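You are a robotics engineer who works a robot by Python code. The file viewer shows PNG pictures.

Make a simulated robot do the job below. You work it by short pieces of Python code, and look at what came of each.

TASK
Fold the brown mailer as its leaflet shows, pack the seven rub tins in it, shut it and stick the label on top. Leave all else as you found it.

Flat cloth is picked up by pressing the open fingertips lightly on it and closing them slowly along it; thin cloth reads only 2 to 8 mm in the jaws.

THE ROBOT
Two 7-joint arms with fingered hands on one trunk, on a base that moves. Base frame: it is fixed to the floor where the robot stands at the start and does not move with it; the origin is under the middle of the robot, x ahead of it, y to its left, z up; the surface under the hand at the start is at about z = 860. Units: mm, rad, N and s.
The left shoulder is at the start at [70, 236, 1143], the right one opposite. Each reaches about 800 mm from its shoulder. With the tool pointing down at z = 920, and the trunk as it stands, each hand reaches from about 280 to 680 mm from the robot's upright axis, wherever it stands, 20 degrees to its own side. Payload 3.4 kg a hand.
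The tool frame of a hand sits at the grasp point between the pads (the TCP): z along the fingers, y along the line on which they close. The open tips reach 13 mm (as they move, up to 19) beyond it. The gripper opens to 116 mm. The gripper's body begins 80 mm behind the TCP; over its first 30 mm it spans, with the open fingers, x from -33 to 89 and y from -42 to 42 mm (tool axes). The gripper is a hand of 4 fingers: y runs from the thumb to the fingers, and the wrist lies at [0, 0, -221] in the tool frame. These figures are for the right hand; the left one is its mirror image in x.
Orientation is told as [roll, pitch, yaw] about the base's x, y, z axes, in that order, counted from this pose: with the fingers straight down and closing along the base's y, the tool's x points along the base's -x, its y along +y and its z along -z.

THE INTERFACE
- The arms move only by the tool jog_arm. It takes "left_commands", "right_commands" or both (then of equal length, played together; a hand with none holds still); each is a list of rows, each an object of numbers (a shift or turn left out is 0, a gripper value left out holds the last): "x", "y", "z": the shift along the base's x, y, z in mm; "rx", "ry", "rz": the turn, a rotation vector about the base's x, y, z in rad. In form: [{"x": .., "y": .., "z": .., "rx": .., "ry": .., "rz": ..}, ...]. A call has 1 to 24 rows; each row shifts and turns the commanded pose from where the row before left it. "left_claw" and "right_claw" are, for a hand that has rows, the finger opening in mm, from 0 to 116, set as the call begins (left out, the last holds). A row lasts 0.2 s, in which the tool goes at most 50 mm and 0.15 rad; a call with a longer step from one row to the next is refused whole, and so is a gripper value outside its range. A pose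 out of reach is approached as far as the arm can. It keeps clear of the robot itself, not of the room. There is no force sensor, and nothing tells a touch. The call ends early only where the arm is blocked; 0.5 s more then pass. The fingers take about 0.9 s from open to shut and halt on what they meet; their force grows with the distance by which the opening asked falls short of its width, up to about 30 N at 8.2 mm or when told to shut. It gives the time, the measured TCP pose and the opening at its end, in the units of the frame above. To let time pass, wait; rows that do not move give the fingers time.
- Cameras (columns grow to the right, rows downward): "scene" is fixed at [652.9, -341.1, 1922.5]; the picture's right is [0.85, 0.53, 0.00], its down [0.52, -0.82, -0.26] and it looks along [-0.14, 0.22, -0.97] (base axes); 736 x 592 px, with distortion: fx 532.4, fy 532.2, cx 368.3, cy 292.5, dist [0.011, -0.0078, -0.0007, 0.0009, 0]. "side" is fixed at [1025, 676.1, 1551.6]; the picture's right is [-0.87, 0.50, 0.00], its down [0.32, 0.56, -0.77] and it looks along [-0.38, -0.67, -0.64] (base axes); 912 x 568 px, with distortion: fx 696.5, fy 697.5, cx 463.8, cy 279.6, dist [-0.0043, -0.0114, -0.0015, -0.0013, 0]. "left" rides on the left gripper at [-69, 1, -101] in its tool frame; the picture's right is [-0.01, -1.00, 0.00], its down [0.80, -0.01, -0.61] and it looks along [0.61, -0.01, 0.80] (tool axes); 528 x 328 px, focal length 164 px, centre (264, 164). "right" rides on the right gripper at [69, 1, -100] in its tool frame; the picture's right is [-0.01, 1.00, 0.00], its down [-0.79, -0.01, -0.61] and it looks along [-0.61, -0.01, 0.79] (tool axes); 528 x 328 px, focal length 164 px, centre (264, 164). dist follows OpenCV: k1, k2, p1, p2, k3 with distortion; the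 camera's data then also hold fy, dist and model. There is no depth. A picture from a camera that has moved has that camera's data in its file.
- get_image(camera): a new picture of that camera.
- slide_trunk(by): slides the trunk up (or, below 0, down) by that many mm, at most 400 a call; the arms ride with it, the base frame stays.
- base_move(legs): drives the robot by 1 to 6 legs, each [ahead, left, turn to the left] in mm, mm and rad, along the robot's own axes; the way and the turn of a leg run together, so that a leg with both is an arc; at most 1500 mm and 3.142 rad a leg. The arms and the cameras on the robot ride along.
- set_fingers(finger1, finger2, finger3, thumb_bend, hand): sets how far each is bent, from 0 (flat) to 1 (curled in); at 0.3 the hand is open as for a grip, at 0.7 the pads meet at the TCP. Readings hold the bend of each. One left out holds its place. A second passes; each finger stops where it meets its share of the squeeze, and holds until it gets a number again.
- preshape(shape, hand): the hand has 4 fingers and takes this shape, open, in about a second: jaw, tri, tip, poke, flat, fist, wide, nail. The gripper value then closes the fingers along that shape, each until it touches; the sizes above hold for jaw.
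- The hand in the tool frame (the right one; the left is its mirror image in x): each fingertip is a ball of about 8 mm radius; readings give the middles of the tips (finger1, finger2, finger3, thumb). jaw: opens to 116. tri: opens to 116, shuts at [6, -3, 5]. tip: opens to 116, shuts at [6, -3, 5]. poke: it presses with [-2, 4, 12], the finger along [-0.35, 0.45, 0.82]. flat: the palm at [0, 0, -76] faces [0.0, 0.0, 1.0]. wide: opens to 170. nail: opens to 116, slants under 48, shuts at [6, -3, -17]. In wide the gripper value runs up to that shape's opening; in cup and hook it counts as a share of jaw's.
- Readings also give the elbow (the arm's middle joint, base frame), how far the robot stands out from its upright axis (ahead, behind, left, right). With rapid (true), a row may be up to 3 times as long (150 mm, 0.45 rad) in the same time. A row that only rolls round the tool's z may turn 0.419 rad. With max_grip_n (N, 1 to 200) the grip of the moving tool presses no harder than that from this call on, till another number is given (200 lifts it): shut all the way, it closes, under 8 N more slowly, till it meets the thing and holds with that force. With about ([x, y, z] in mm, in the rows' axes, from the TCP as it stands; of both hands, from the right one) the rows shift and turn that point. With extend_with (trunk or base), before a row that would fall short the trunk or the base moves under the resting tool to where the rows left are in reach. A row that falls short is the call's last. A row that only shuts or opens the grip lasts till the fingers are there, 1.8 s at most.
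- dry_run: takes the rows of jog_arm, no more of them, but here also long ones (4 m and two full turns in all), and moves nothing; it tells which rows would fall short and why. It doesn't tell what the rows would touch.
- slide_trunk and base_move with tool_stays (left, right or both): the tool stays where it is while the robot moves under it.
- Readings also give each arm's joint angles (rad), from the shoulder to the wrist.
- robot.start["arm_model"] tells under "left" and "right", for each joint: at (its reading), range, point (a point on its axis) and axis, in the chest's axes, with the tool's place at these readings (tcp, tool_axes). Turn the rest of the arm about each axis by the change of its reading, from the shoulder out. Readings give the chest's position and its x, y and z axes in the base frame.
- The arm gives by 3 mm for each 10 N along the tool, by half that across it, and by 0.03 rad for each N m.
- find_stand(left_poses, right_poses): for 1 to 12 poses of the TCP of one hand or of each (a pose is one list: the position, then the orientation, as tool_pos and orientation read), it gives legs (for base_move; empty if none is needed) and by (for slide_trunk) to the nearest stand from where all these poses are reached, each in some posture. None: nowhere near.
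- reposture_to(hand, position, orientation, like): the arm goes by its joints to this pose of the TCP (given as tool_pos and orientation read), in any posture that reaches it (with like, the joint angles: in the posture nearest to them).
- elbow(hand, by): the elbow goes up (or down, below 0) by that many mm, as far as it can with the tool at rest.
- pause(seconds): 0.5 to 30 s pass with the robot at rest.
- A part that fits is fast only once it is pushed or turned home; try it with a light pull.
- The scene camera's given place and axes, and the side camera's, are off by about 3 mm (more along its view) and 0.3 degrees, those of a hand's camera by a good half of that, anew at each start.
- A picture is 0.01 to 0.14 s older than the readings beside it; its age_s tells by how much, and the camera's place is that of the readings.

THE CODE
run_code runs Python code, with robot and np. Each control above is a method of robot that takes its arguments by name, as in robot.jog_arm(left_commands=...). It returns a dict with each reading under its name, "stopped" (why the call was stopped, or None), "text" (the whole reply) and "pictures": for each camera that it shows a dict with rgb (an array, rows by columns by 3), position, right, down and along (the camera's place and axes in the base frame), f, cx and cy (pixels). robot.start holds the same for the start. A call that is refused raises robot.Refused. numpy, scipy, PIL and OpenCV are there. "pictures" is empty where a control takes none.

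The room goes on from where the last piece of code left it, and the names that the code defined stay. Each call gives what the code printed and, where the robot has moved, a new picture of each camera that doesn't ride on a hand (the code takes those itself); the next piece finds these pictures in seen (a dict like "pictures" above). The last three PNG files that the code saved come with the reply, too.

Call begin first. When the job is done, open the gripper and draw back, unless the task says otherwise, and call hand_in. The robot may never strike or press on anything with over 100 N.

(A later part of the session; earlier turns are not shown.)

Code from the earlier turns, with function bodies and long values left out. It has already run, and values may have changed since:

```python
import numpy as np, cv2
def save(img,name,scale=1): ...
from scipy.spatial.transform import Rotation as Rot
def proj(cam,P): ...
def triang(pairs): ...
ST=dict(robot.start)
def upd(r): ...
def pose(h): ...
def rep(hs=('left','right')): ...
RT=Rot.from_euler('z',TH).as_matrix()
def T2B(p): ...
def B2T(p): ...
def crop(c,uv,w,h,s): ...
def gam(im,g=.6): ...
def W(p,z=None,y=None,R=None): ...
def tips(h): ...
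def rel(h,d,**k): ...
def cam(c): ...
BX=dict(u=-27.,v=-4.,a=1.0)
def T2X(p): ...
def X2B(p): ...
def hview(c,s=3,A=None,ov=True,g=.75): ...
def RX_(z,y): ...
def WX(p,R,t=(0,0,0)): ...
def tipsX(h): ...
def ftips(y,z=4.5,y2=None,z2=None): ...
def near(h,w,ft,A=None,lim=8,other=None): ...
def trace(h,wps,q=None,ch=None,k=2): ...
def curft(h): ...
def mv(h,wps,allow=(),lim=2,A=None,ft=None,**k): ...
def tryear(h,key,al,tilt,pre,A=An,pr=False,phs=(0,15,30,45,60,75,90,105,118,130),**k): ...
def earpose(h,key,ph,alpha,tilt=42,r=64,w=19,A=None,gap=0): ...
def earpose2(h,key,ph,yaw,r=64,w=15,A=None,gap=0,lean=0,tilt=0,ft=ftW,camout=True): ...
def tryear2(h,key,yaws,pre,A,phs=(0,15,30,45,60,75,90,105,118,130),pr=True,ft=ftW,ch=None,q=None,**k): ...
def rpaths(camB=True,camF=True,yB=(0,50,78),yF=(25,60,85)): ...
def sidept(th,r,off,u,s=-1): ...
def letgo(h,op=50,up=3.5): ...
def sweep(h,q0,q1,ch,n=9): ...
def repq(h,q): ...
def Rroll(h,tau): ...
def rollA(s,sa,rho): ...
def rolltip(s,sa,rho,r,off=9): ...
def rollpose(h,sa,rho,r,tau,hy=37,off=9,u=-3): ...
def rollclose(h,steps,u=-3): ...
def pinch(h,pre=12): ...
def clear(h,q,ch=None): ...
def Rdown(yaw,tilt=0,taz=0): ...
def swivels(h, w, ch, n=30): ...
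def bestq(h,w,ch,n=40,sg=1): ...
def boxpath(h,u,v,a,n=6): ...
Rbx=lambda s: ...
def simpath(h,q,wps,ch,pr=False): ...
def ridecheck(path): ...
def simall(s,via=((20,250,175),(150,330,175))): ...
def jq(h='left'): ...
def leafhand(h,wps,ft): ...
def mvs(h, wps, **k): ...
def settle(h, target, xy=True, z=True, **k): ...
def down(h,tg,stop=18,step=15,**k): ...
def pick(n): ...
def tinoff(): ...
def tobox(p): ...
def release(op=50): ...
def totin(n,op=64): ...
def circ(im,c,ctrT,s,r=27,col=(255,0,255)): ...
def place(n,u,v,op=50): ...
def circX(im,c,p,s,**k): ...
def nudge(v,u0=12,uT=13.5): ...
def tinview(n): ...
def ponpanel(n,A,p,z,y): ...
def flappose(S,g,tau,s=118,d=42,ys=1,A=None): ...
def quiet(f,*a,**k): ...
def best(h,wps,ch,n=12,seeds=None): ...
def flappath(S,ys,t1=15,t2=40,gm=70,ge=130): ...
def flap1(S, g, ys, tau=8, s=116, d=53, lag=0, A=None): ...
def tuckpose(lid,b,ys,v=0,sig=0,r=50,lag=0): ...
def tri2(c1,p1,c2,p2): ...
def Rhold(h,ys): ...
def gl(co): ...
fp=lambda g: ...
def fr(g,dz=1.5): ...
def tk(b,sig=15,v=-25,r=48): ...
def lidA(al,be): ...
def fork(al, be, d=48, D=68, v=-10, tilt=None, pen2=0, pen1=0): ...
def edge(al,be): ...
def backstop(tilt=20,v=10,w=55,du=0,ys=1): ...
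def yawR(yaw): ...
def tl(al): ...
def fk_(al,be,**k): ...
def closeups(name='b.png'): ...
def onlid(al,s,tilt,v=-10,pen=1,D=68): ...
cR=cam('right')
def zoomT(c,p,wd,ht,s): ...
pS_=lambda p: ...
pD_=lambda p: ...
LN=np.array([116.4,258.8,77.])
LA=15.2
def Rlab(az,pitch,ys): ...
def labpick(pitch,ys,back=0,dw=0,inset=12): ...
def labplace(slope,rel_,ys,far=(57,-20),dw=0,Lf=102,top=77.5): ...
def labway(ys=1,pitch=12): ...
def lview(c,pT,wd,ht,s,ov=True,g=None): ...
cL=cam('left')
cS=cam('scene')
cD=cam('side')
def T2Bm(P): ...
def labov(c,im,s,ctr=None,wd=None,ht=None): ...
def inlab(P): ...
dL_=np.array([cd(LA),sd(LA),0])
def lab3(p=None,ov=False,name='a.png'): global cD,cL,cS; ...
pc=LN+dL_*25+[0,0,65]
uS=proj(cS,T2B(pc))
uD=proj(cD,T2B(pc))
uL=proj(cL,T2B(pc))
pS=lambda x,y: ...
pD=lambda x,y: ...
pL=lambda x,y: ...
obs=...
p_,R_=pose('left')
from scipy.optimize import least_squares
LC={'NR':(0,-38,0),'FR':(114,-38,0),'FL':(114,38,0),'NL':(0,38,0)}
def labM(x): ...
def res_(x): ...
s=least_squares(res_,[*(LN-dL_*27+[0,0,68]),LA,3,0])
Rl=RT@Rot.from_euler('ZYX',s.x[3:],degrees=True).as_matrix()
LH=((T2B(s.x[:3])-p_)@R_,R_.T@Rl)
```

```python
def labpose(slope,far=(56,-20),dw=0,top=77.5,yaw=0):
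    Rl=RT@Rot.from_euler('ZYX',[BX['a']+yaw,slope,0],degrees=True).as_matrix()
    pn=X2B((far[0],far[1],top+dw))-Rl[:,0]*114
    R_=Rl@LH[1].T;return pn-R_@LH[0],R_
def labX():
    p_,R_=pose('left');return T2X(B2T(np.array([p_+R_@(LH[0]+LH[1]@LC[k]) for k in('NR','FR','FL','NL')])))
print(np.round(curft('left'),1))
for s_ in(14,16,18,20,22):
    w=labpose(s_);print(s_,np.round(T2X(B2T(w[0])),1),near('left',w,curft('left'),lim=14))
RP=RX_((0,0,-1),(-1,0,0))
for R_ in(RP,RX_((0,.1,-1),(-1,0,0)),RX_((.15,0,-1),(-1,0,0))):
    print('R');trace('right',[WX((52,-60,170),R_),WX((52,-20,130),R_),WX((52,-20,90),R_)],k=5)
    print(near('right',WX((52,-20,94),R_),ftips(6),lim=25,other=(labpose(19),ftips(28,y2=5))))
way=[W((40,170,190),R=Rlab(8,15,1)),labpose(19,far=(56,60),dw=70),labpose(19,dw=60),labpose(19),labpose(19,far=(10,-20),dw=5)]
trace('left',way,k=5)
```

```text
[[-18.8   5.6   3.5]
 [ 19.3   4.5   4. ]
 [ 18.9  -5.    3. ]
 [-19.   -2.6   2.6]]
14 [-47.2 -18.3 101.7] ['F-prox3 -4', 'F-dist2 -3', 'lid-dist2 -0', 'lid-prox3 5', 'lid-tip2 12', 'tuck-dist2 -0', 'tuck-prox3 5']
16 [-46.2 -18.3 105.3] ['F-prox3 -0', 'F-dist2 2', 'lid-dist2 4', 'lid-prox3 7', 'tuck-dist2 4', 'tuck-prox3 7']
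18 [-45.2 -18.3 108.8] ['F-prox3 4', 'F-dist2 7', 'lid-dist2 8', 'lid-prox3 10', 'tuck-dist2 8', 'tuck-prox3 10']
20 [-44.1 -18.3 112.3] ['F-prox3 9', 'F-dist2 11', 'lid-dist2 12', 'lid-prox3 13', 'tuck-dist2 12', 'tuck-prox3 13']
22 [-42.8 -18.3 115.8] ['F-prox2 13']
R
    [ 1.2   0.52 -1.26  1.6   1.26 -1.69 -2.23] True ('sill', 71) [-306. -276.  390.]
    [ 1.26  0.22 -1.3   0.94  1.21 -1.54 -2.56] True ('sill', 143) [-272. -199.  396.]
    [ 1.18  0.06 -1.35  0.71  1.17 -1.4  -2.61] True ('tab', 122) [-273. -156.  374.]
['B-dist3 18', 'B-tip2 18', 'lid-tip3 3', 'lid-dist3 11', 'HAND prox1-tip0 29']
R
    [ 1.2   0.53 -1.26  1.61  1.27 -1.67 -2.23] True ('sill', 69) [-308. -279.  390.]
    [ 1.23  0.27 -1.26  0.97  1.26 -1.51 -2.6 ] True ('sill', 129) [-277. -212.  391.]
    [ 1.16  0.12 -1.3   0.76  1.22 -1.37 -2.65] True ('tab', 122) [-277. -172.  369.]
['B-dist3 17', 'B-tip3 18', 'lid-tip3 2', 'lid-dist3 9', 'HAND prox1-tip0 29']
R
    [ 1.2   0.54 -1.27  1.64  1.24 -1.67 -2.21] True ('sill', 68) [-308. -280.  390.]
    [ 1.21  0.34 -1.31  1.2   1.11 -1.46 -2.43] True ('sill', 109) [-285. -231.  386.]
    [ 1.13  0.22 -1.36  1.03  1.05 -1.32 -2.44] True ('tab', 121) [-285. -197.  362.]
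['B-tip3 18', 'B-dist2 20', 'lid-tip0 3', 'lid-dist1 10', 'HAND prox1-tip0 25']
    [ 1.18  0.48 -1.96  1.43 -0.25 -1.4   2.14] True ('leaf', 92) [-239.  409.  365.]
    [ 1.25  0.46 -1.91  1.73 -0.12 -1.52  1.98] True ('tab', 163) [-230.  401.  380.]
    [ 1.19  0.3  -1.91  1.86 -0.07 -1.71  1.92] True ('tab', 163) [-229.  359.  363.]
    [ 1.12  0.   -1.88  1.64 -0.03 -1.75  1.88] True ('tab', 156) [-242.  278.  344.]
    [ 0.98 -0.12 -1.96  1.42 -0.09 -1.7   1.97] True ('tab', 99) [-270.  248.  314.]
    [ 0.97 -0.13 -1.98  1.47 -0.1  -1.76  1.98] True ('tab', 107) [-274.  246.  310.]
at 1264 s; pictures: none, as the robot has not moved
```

```python
mv('right',[WX((40,-150,200),RP)],rc=4,quiet=True);rep(['right']);print(clear('right',jq('right')))
mvs('left',[W((40,170,190),R=Rlab(8,15,1)),labpose(19,far=(56,60),dw=70),labpose(19,dw=45)],step=18,rstep=.08)
upd(robot.pause(seconds=.5));rep(['left']);print(np.round(labX(),1))
def lab4(name='a.png',ov=True,ctr=(0,-20,90)):
    global cL,cS,cD,cR
    cL=cam('left');cS=cam('scene');cD=cam('side');ims=[]
    for c,wd,ht,s in((cS,190,170,5),(cD,190,170,5)):
        uv=proj(c,X2B(ctr));im=np.ascontiguousarray(crop(c,uv,wd,ht,s))
        if ov:
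            for P,col in((labX(),(255,0,0)),(np.array([(-57,-58,77.5),(57,-58,77.5),(57,18,77.5),(-57,18,77.5)]),(0,255,0)),(np.array([(-86,-132,77),(85,-132,77),(85,132,77),(-86,132,77)]),(0,255,255))):
                q=(proj(c,X2B(P))-uv+[wd/2,ht/2])*s;cv2.polylines(im,[np.round(q*8).astype(np.int32)],True,col,1,cv2.LINE_AA,3)
        ims.append(im)
    save(np.hstack(ims),name)
lab4();save(hview(cL,3),'b.png')
```

```text
right p [ 479.3 -437.7 1059.1] o [0.003, -0.003, 1.466] err [ 0.4 -2.9 -0.9] [ 0.003  0.003 -0.002] open 11.3 q [ 1.29  0.51 -1.23  1.14  1.26 -1.65 -2.66] elb [ 184. -521. 1271.]
('sill', 86)
left p [ 408.  -299.2 1015.3] o [1.172, 0.034, -1.684] err [-0.3 -4.2 -0.3] [ 0.004  0.004 -0.001] open 0.0 q [ 1.08 -0.08 -1.89  1.51 -0.03 -1.71  1.89] elb [2.820e+02 1.000e+00 1.198e+03]
[[-51.7 -62.2 159.2]
 [ 56.  -62.2 121.7]
 [ 56.1  13.8 121.9]
 [-51.6  13.8 159.5]]
at 1273 s; pictures: scene, side, a.png, b.png
```

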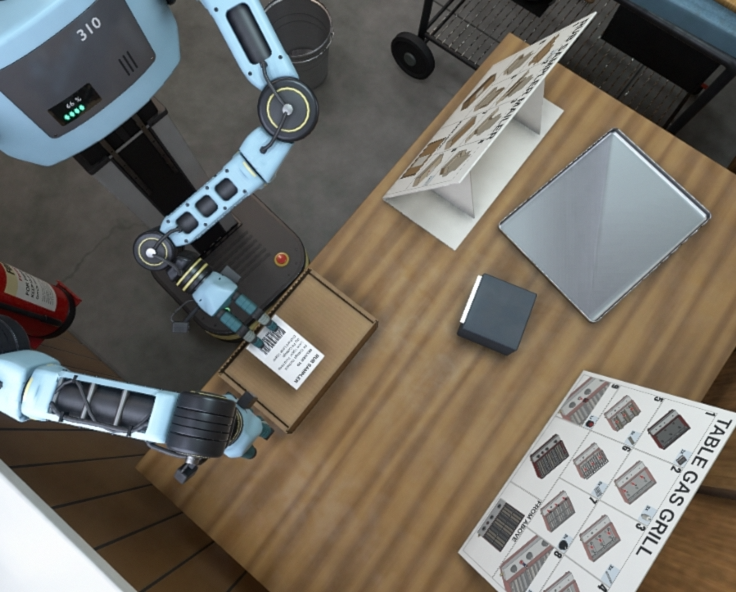

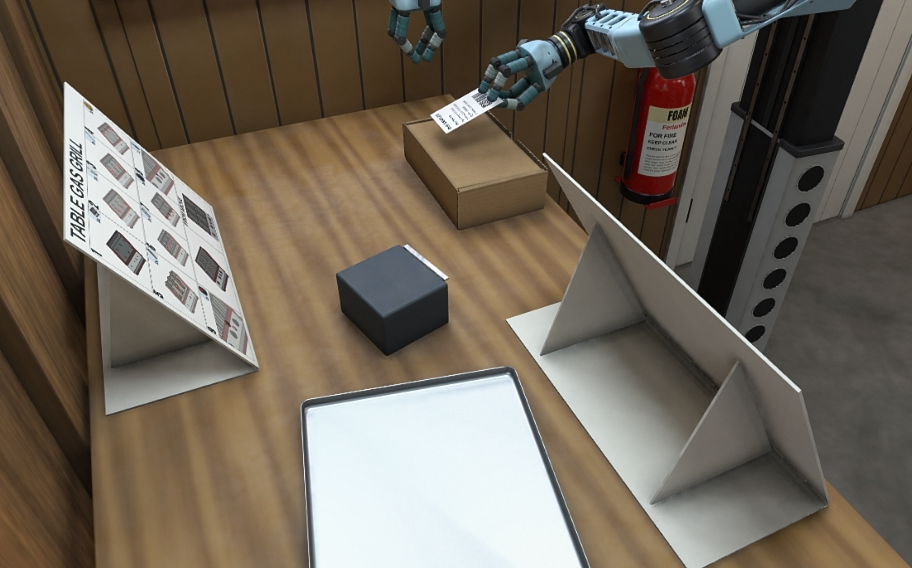

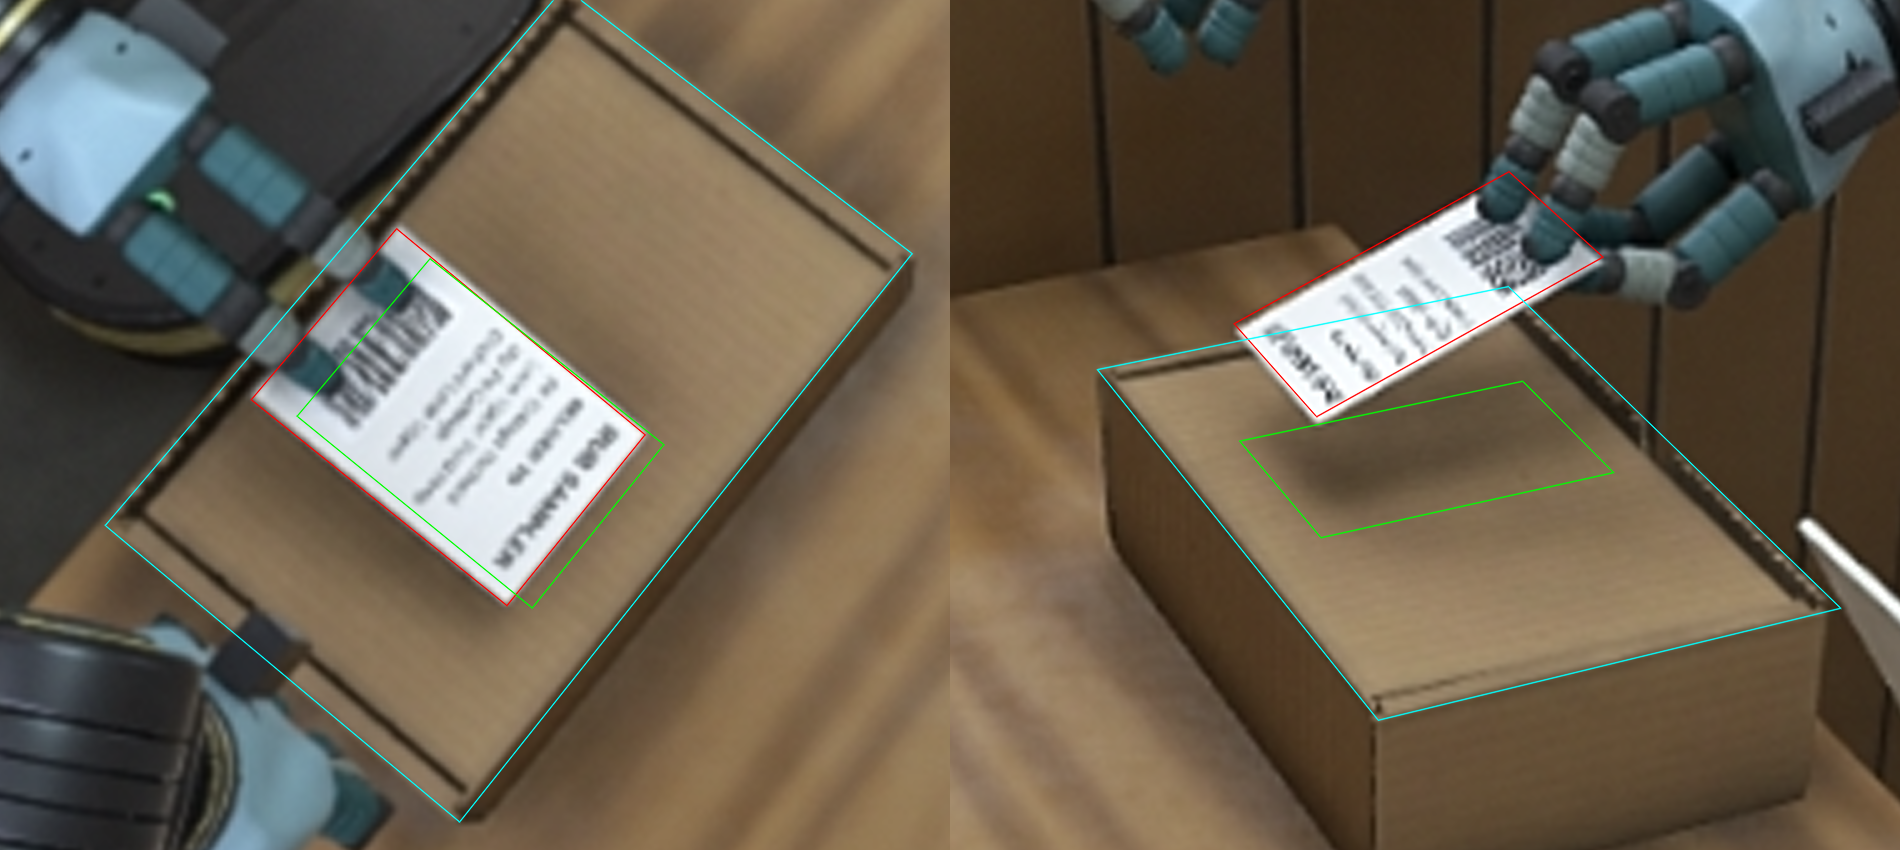

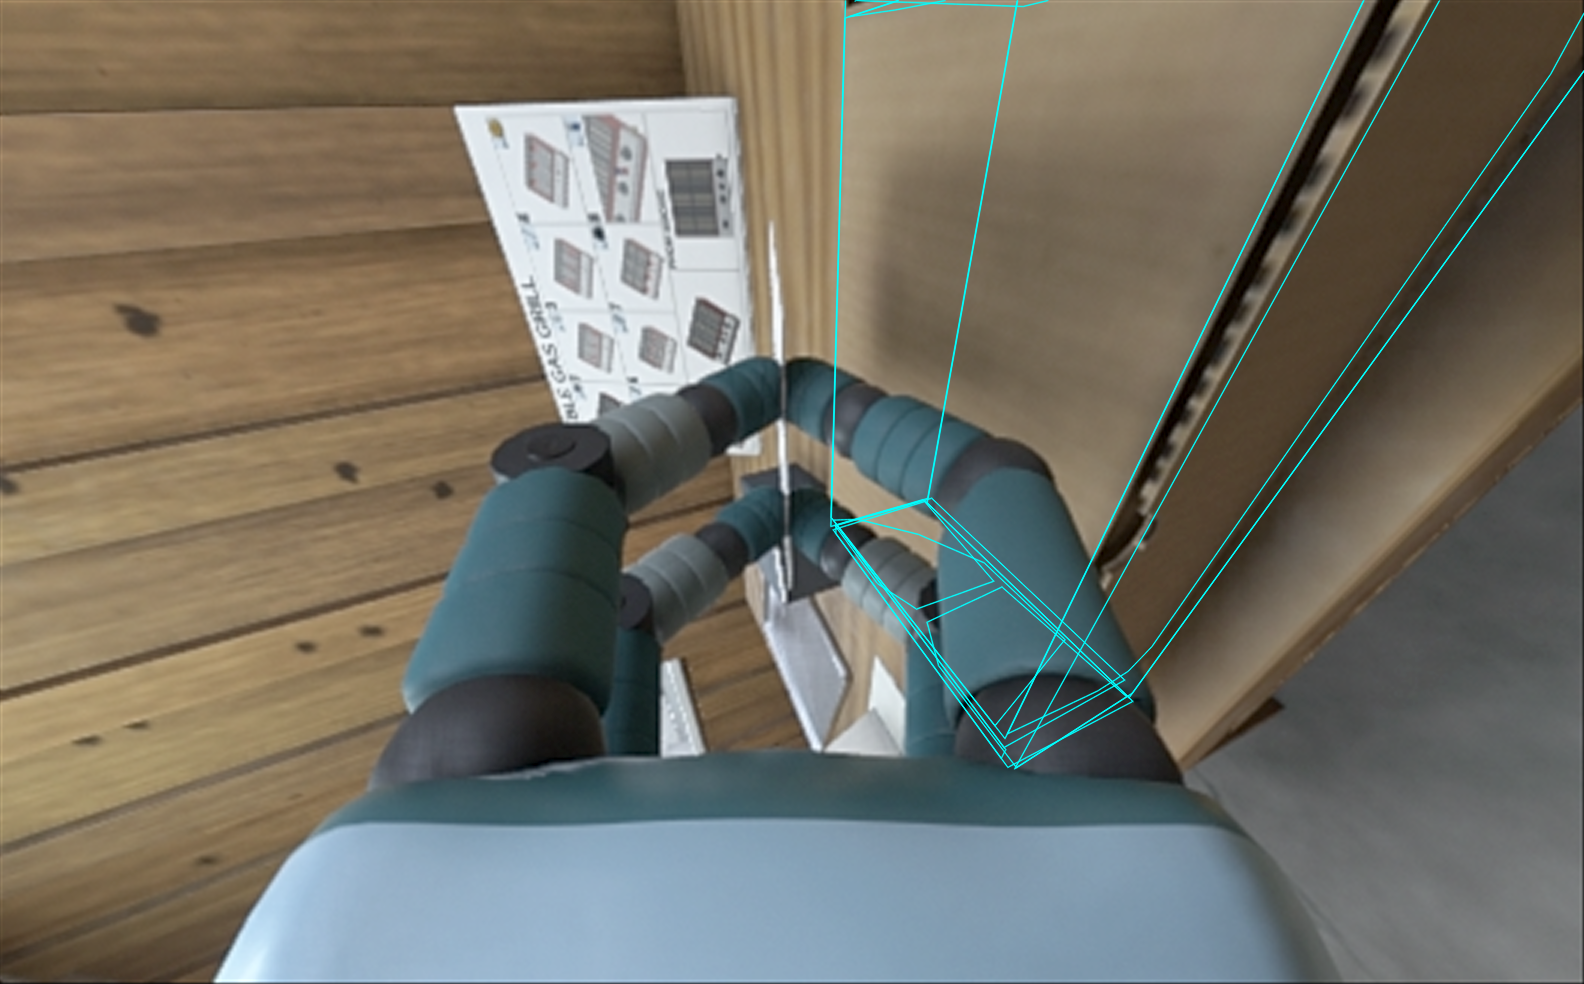

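```python
mvs('left',[labpose(19,far=(59,-17),dw=6)],step=8)
upd(robot.pause(seconds=.5));rep(['left']);print(np.round(labX(),1))
lab4();save(gam(crop(cL,(300,150),260,260,4),.8),'b.png')
```

```text
left p [ 411.9 -295.2  976.1] o [1.172, 0.034, -1.684] err [ 0.3 -2.8 -0.5] [ 0.004  0.004 -0.001] open 0.0 q [ 1.03 -0.09 -1.94  1.4  -0.07 -1.64  1.95] elb [2.750e+02 1.000e+00 1.182e+03]
[[-48.2 -57.8 120. ]
 [ 59.5 -57.8  82.5]
 [ 59.5  18.2  82.7]
 [-48.1  18.2 120.3]]
at 1276 s; pictures: scene, side, a.png, b.png
```

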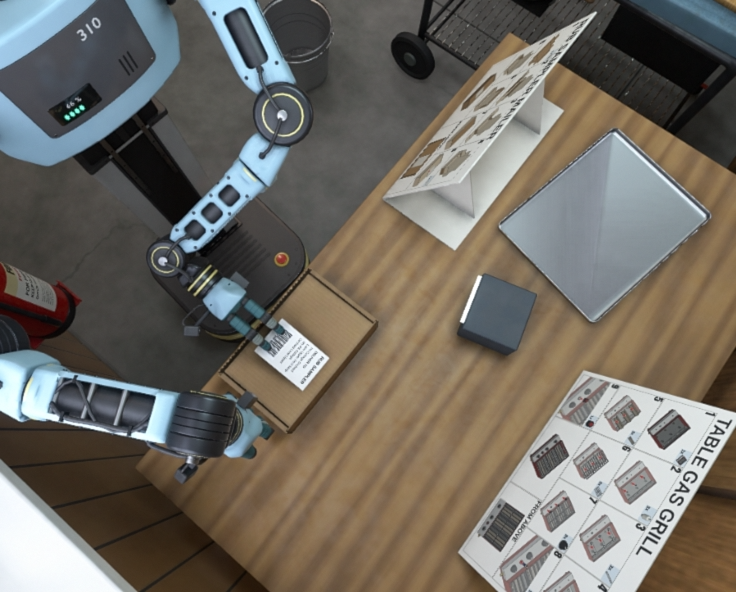

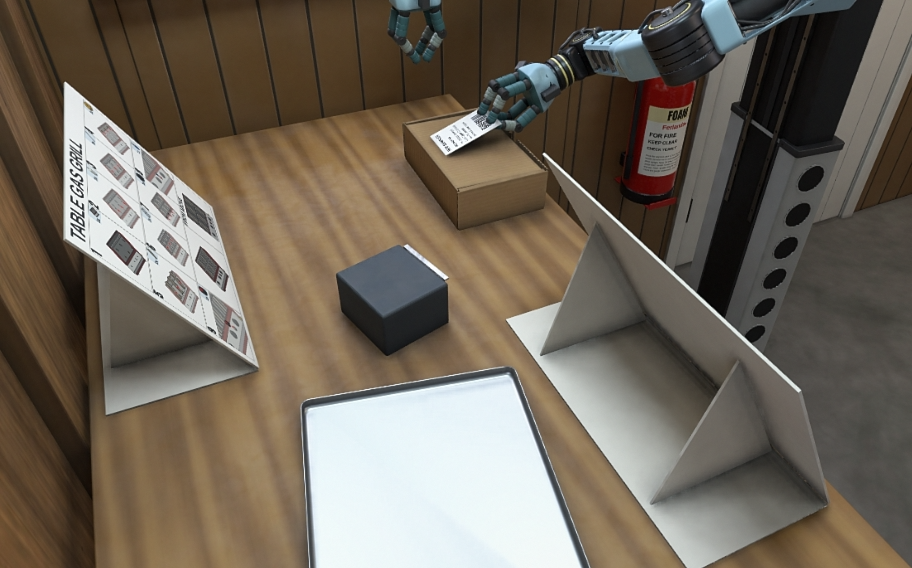

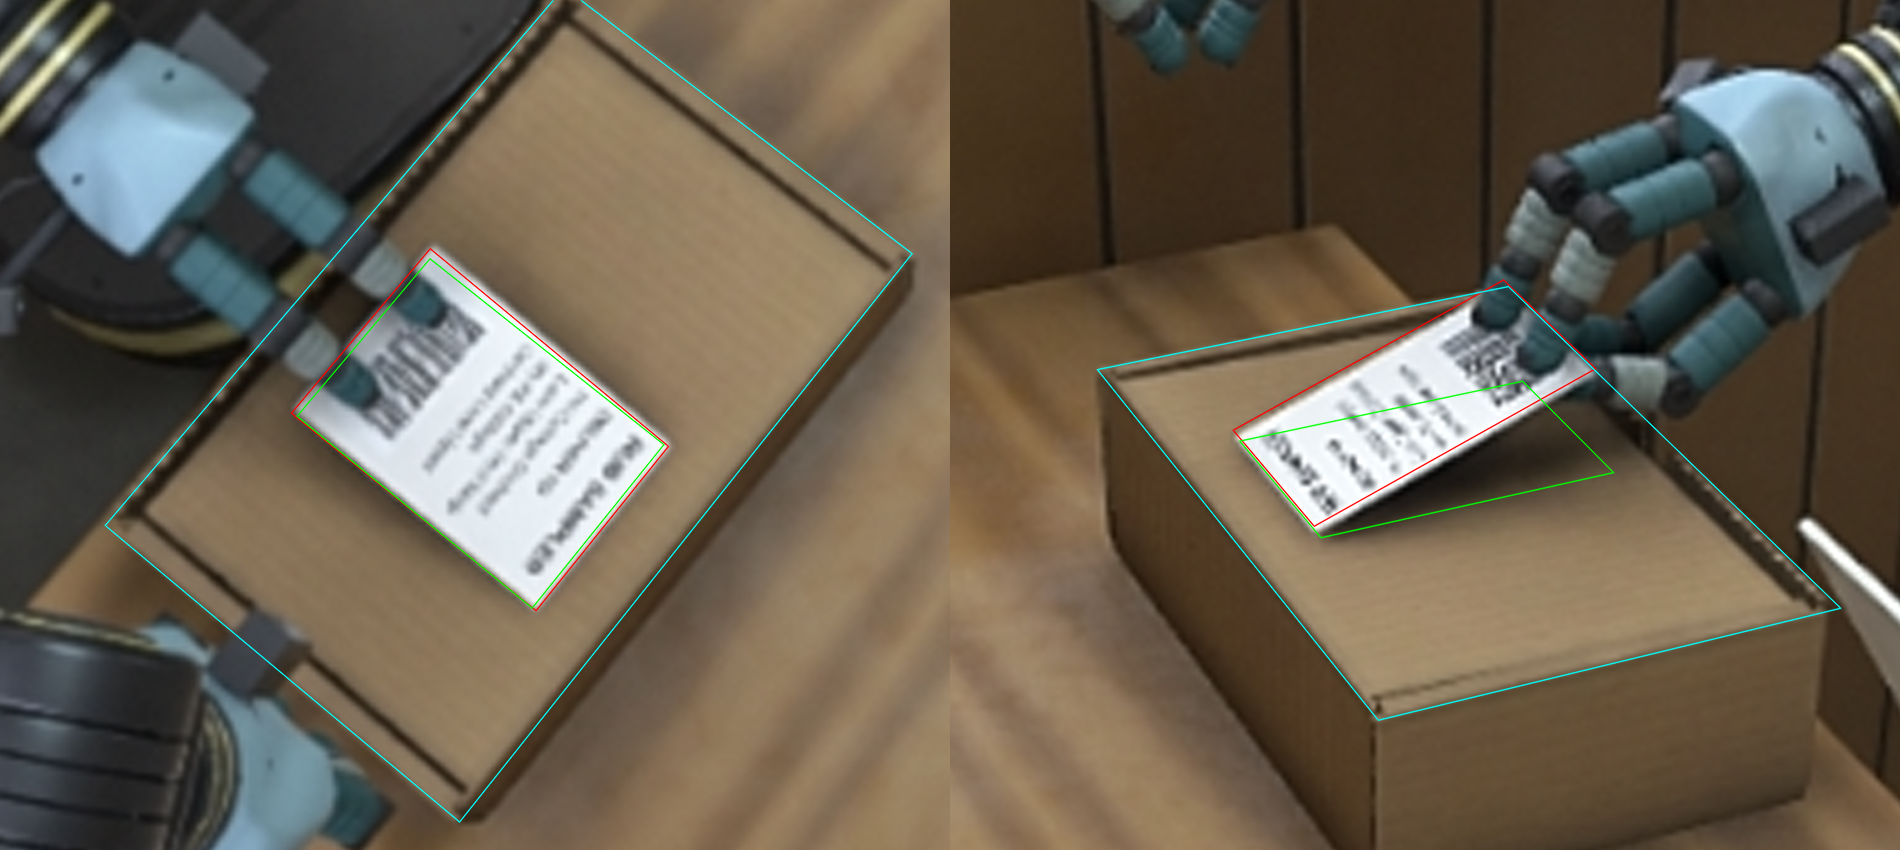

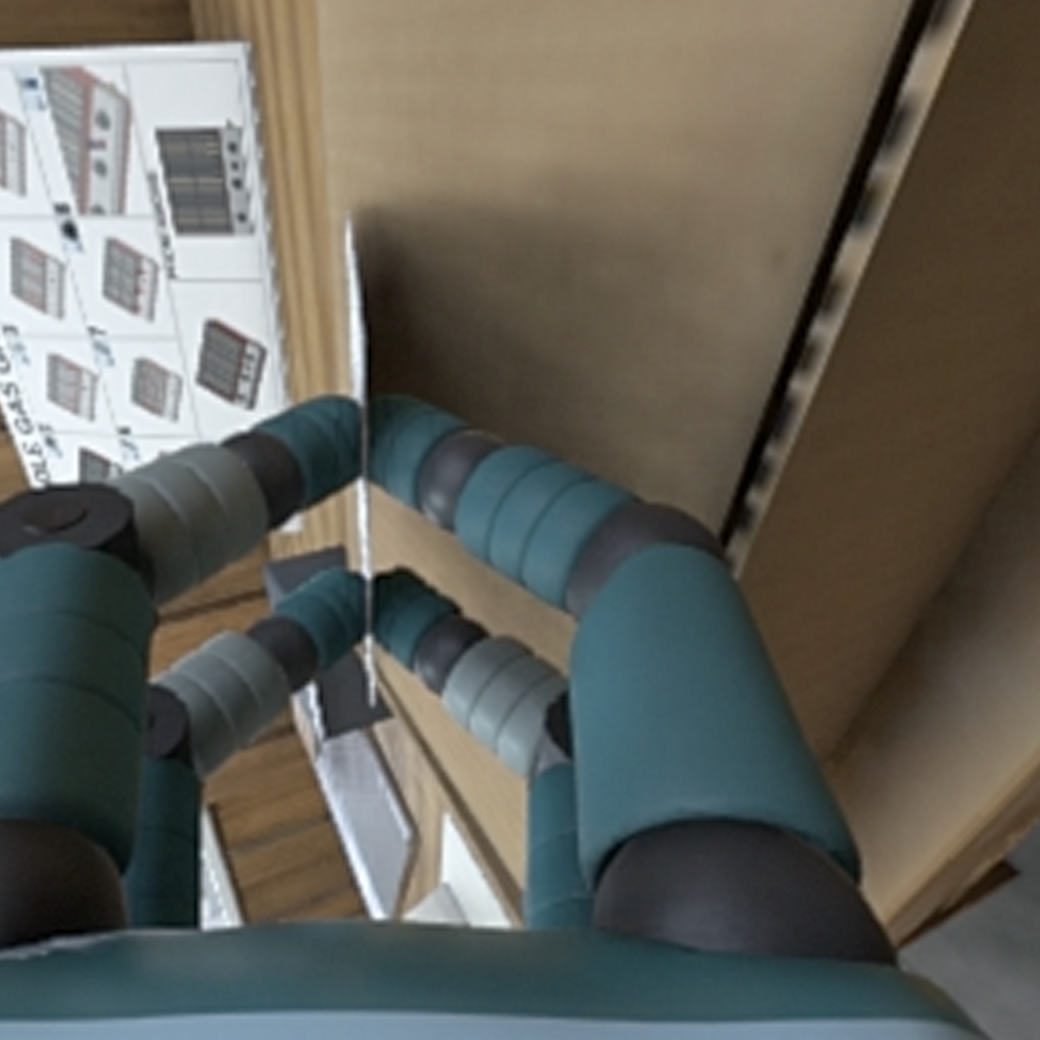

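```python
rel('left',(0,0,-6),step=2);print(np.round(labX(),1))
mvs('right',[WX((56,-60,170),RP),WX((56,-19,140),RP),WX((55,-19,108),RP)],step=15)
upd(robot.pause(seconds=.5));rep();print(np.round(tipsX('right'),1))
lab4();cR=cam('right');save(np.hstack([gam(crop(cL,(280,140),230,230,4),.8),gam(crop(cR,(264,160),230,230,4),.8)]),'b.png')
```

```text
left p [ 411.5 -294.3  970. ] o [1.177, 0.032, -1.684] err [-0.1 -1.9 -0.6] [ 0.001 -0.001 -0.001] open 0.0 q [ 1.01 -0.1  -1.95  1.38 -0.08 -1.63  1.96] elb [ 272.    0. 1178.]
[[-48.7 -56.9 114. ]
 [ 59.1 -57.   77. ]
 [ 59.2  19.   77.1]
 [-48.6  19.1 114.1]]
left p [ 412.1 -294.3  968.3] o [1.177, 0.032, -1.686] err [ 0.5 -1.9 -2.3] [ 0.001 -0.001 -0.003] open 0.0 q [ 1.01 -0.1  -1.95  1.38 -0.08 -1.63  1.96] elb [ 272.    0. 1178.]
right p [ 508.2 -305.3  965.8] o [0.002, -0.001, 1.466] err [ 0.9  0.7 -2.2] [ 0.001  0.002 -0.002] open 4.4 q [ 1.2   0.05 -1.3   0.72  1.14 -1.45 -2.61] elb [ 223. -405. 1239.]
[[ 45.3 -36.9 100.2]
 [ 45.8   0.2 100.3]
 [ 66.4   1.1 101.4]
 [ 65.9 -37.  101.7]]
at 1282 s; pictures: scene, side, a.png, b.png
```

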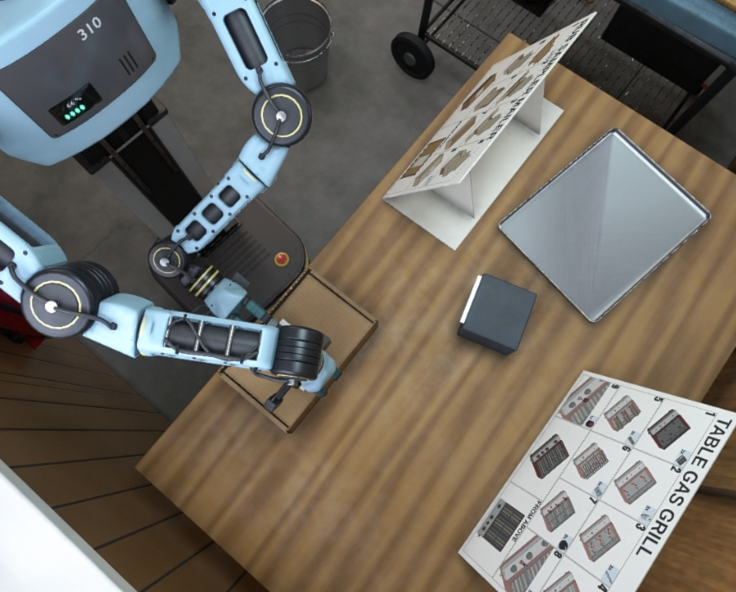

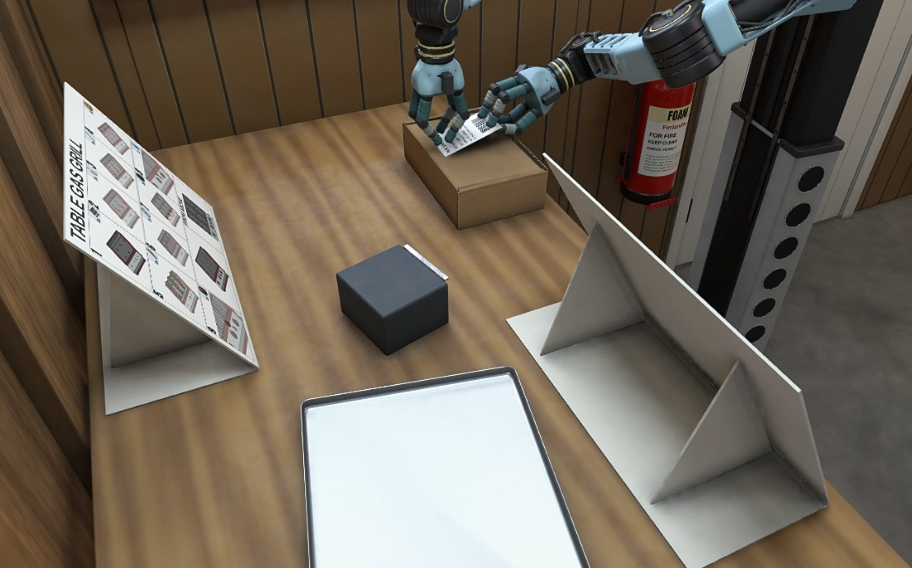

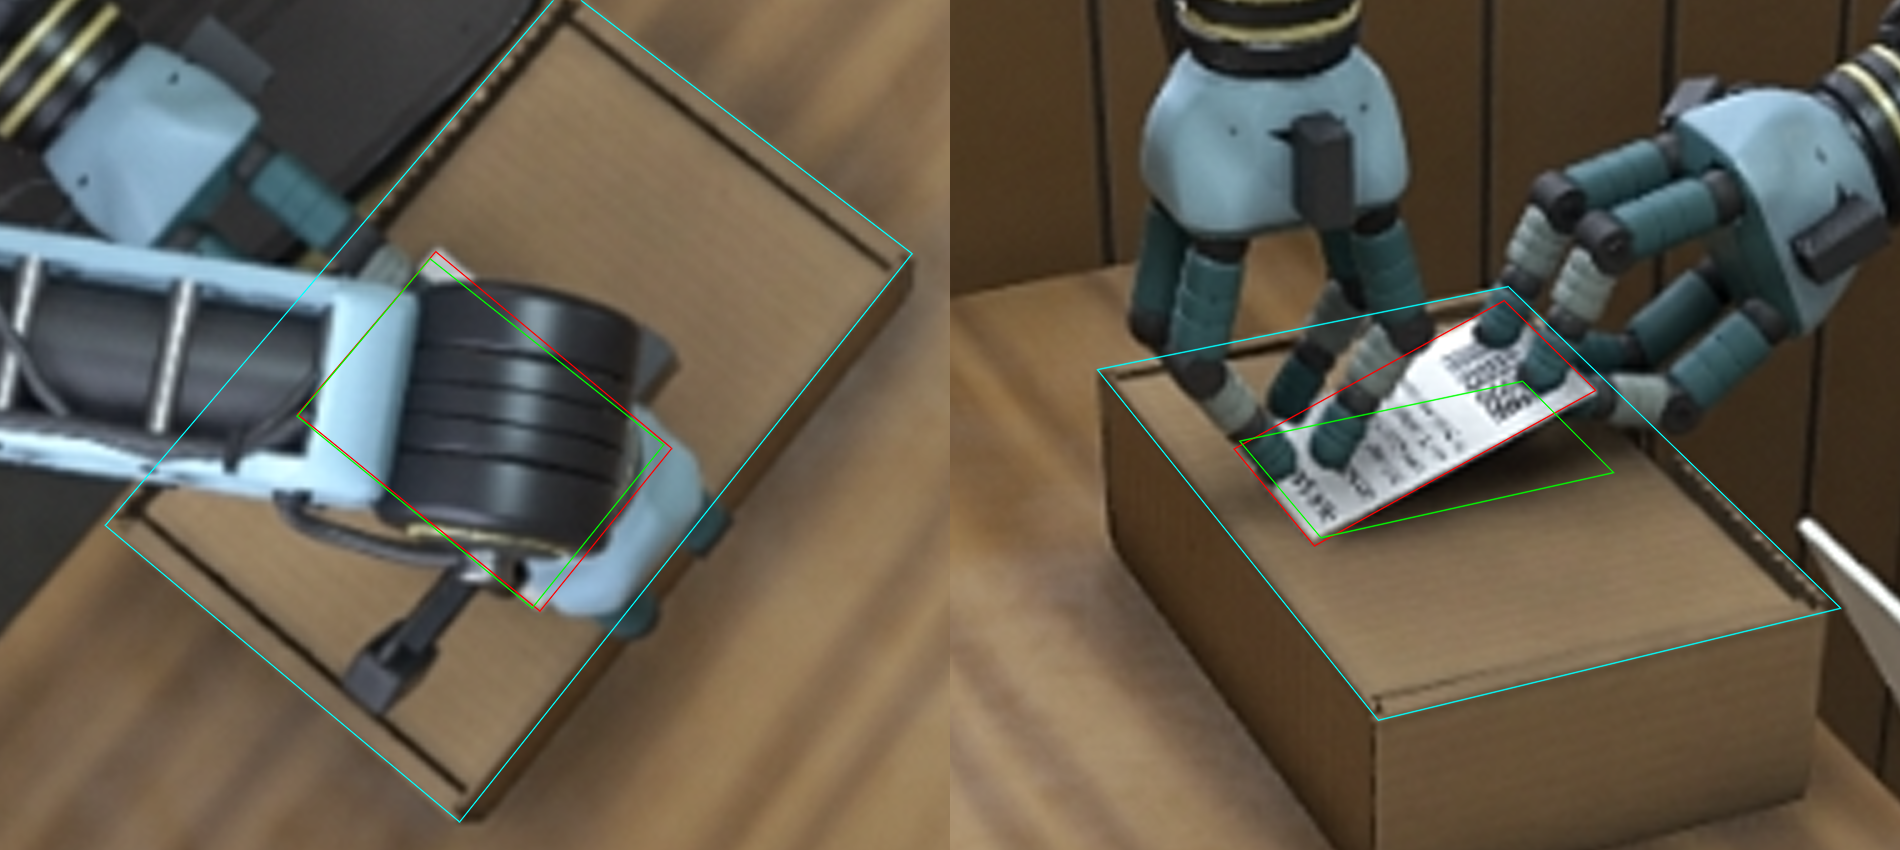

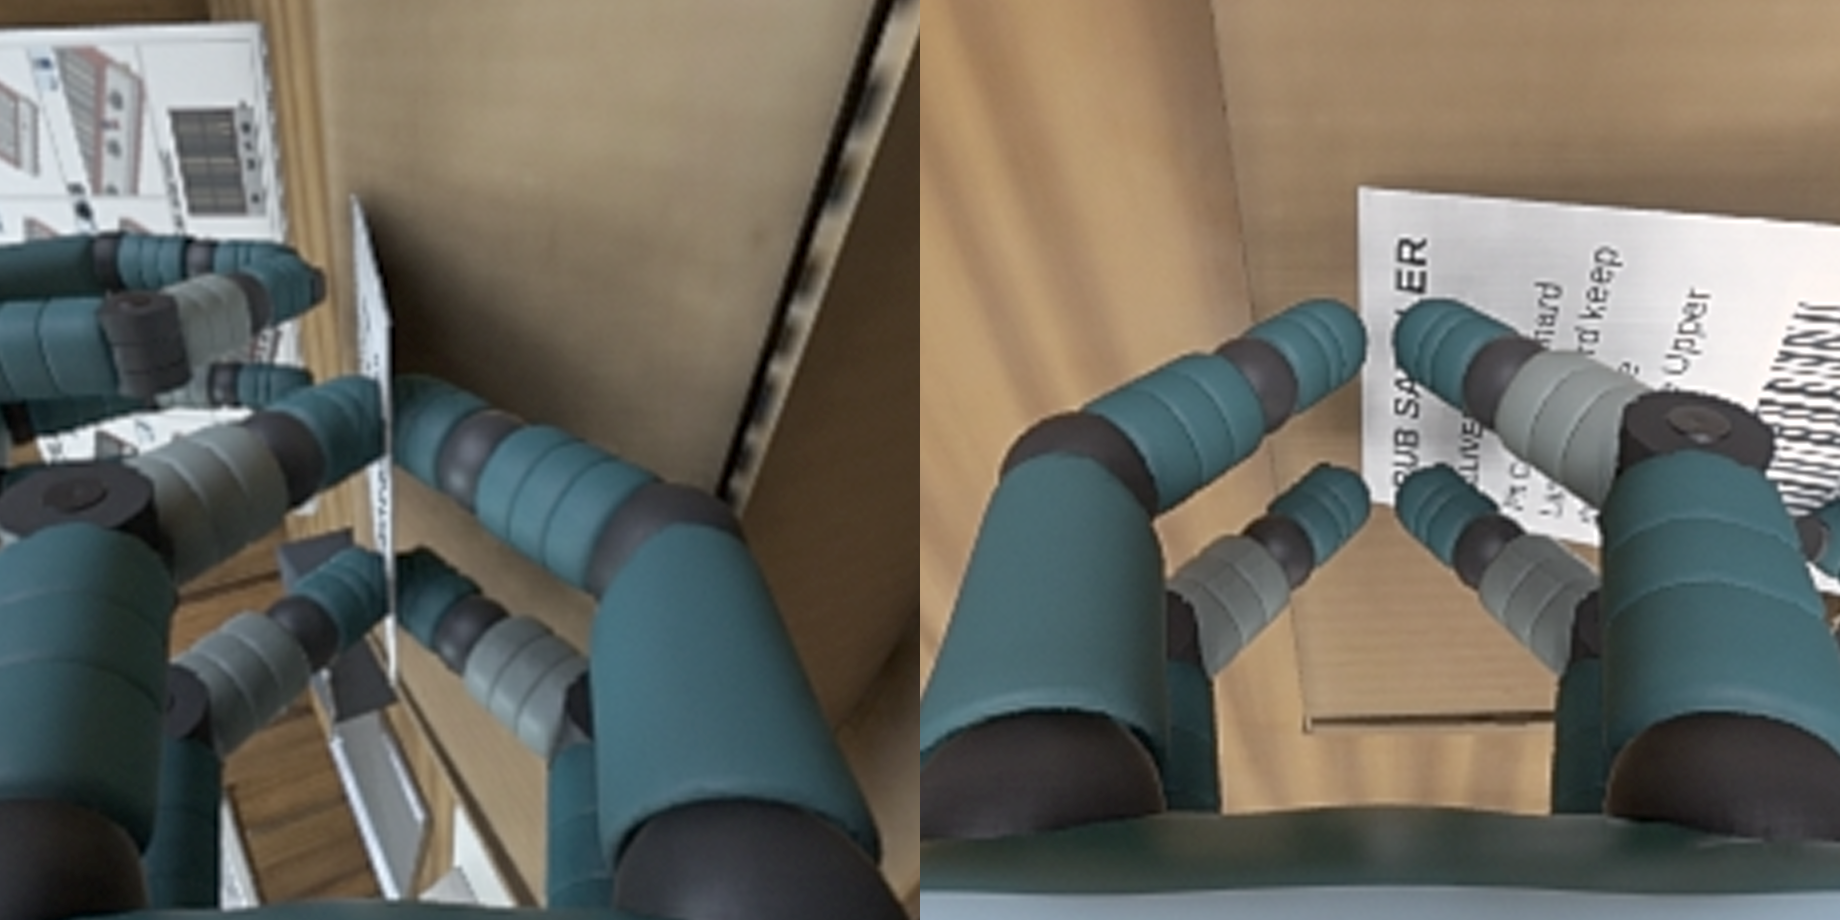

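```python
rel('right',(1.5,0,-8),step=3);print(np.round(tipsX('right'),1))
for i in range(2):
    rel('right',(0,0,-3),step=1.5);print(np.round(tipsX('right'),1))
print(np.round(tipsX('left'),1));print({k:v for k,v in ST.items() if 'bend' in k or 'finger' in k})
lab4();cR=cam('right');save(np.hstack([gam(crop(cL,(280,140),230,230,4),.8),gam(crop(cR,(264,160),230,230,4),.8)]),'b.png')
```

```text
right p [ 509.3 -305.7  958.9] o [0.002, -0.001, 1.466] err [ 0.5  0.5 -1.1] [ 0.001  0.002 -0.002] open 4.4 q [ 1.19  0.04 -1.3   0.68  1.13 -1.43 -2.62] elb [ 222. -400. 1237.]
[[ 46.4 -37.2  93.3]
 [ 47.   -0.1  93.4]
 [ 67.6   0.8  94.5]
 [ 67.  -37.3  94.8]]
right p [ 510.4 -306.7  957.2] o [0.002, -0.001, 1.466] err [ 1.6 -0.5  0.2] [ 0.001  0.002 -0.002] open 4.4 q [ 1.19  0.03 -1.3   0.66  1.13 -1.43 -2.63] elb [ 226. -398. 1237.]
[[ 47.6 -38.   91.6]
 [ 48.2  -0.9  91.7]
 [ 68.8  -0.1  92.8]
 [ 68.2 -38.2  93.1]]
right p [ 510.7 -306.6  954.3] o [0.002, -0.003, 1.467] err [ 1.9 -0.4  0.3] [ 0.003  0.002 -0.001] open 4.4 q [ 1.19  0.02 -1.3   0.65  1.13 -1.42 -2.64] elb [ 223. -396. 1235.]
[[ 49.  -38.6  90.7]
 [ 49.8   0.1  90.3]
 [ 69.    0.1  89.9]
 [ 68.5 -38.   90.1]]
[[-35.9 -35.9 111.5]
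 [-35.4   2.2 111.4]
 [-40.    2.1 103. ]
 [-39.9 -35.5 102.9]]
{'left_bend': [0.71, 0.72, 0.72, 0.71], 'left_fingertips': [[-18.8, 5.6, 3.5], [19.3, 4.5, 4.0], [18.9, -5.0, 3.0], [-18.7, -3.9, 3.1]], 'right_bend': [0.69, 0.69, 0.69, 0.68], 'right_fingertips': [[19.4, 9.4, 3.6], [-19.3, 8.6, 4.1], [-19.3, -10.6, 4.4], [18.8, -10.1, 4.1]]}
at 1285 s; pictures: scene, side, a.png, b.png
```

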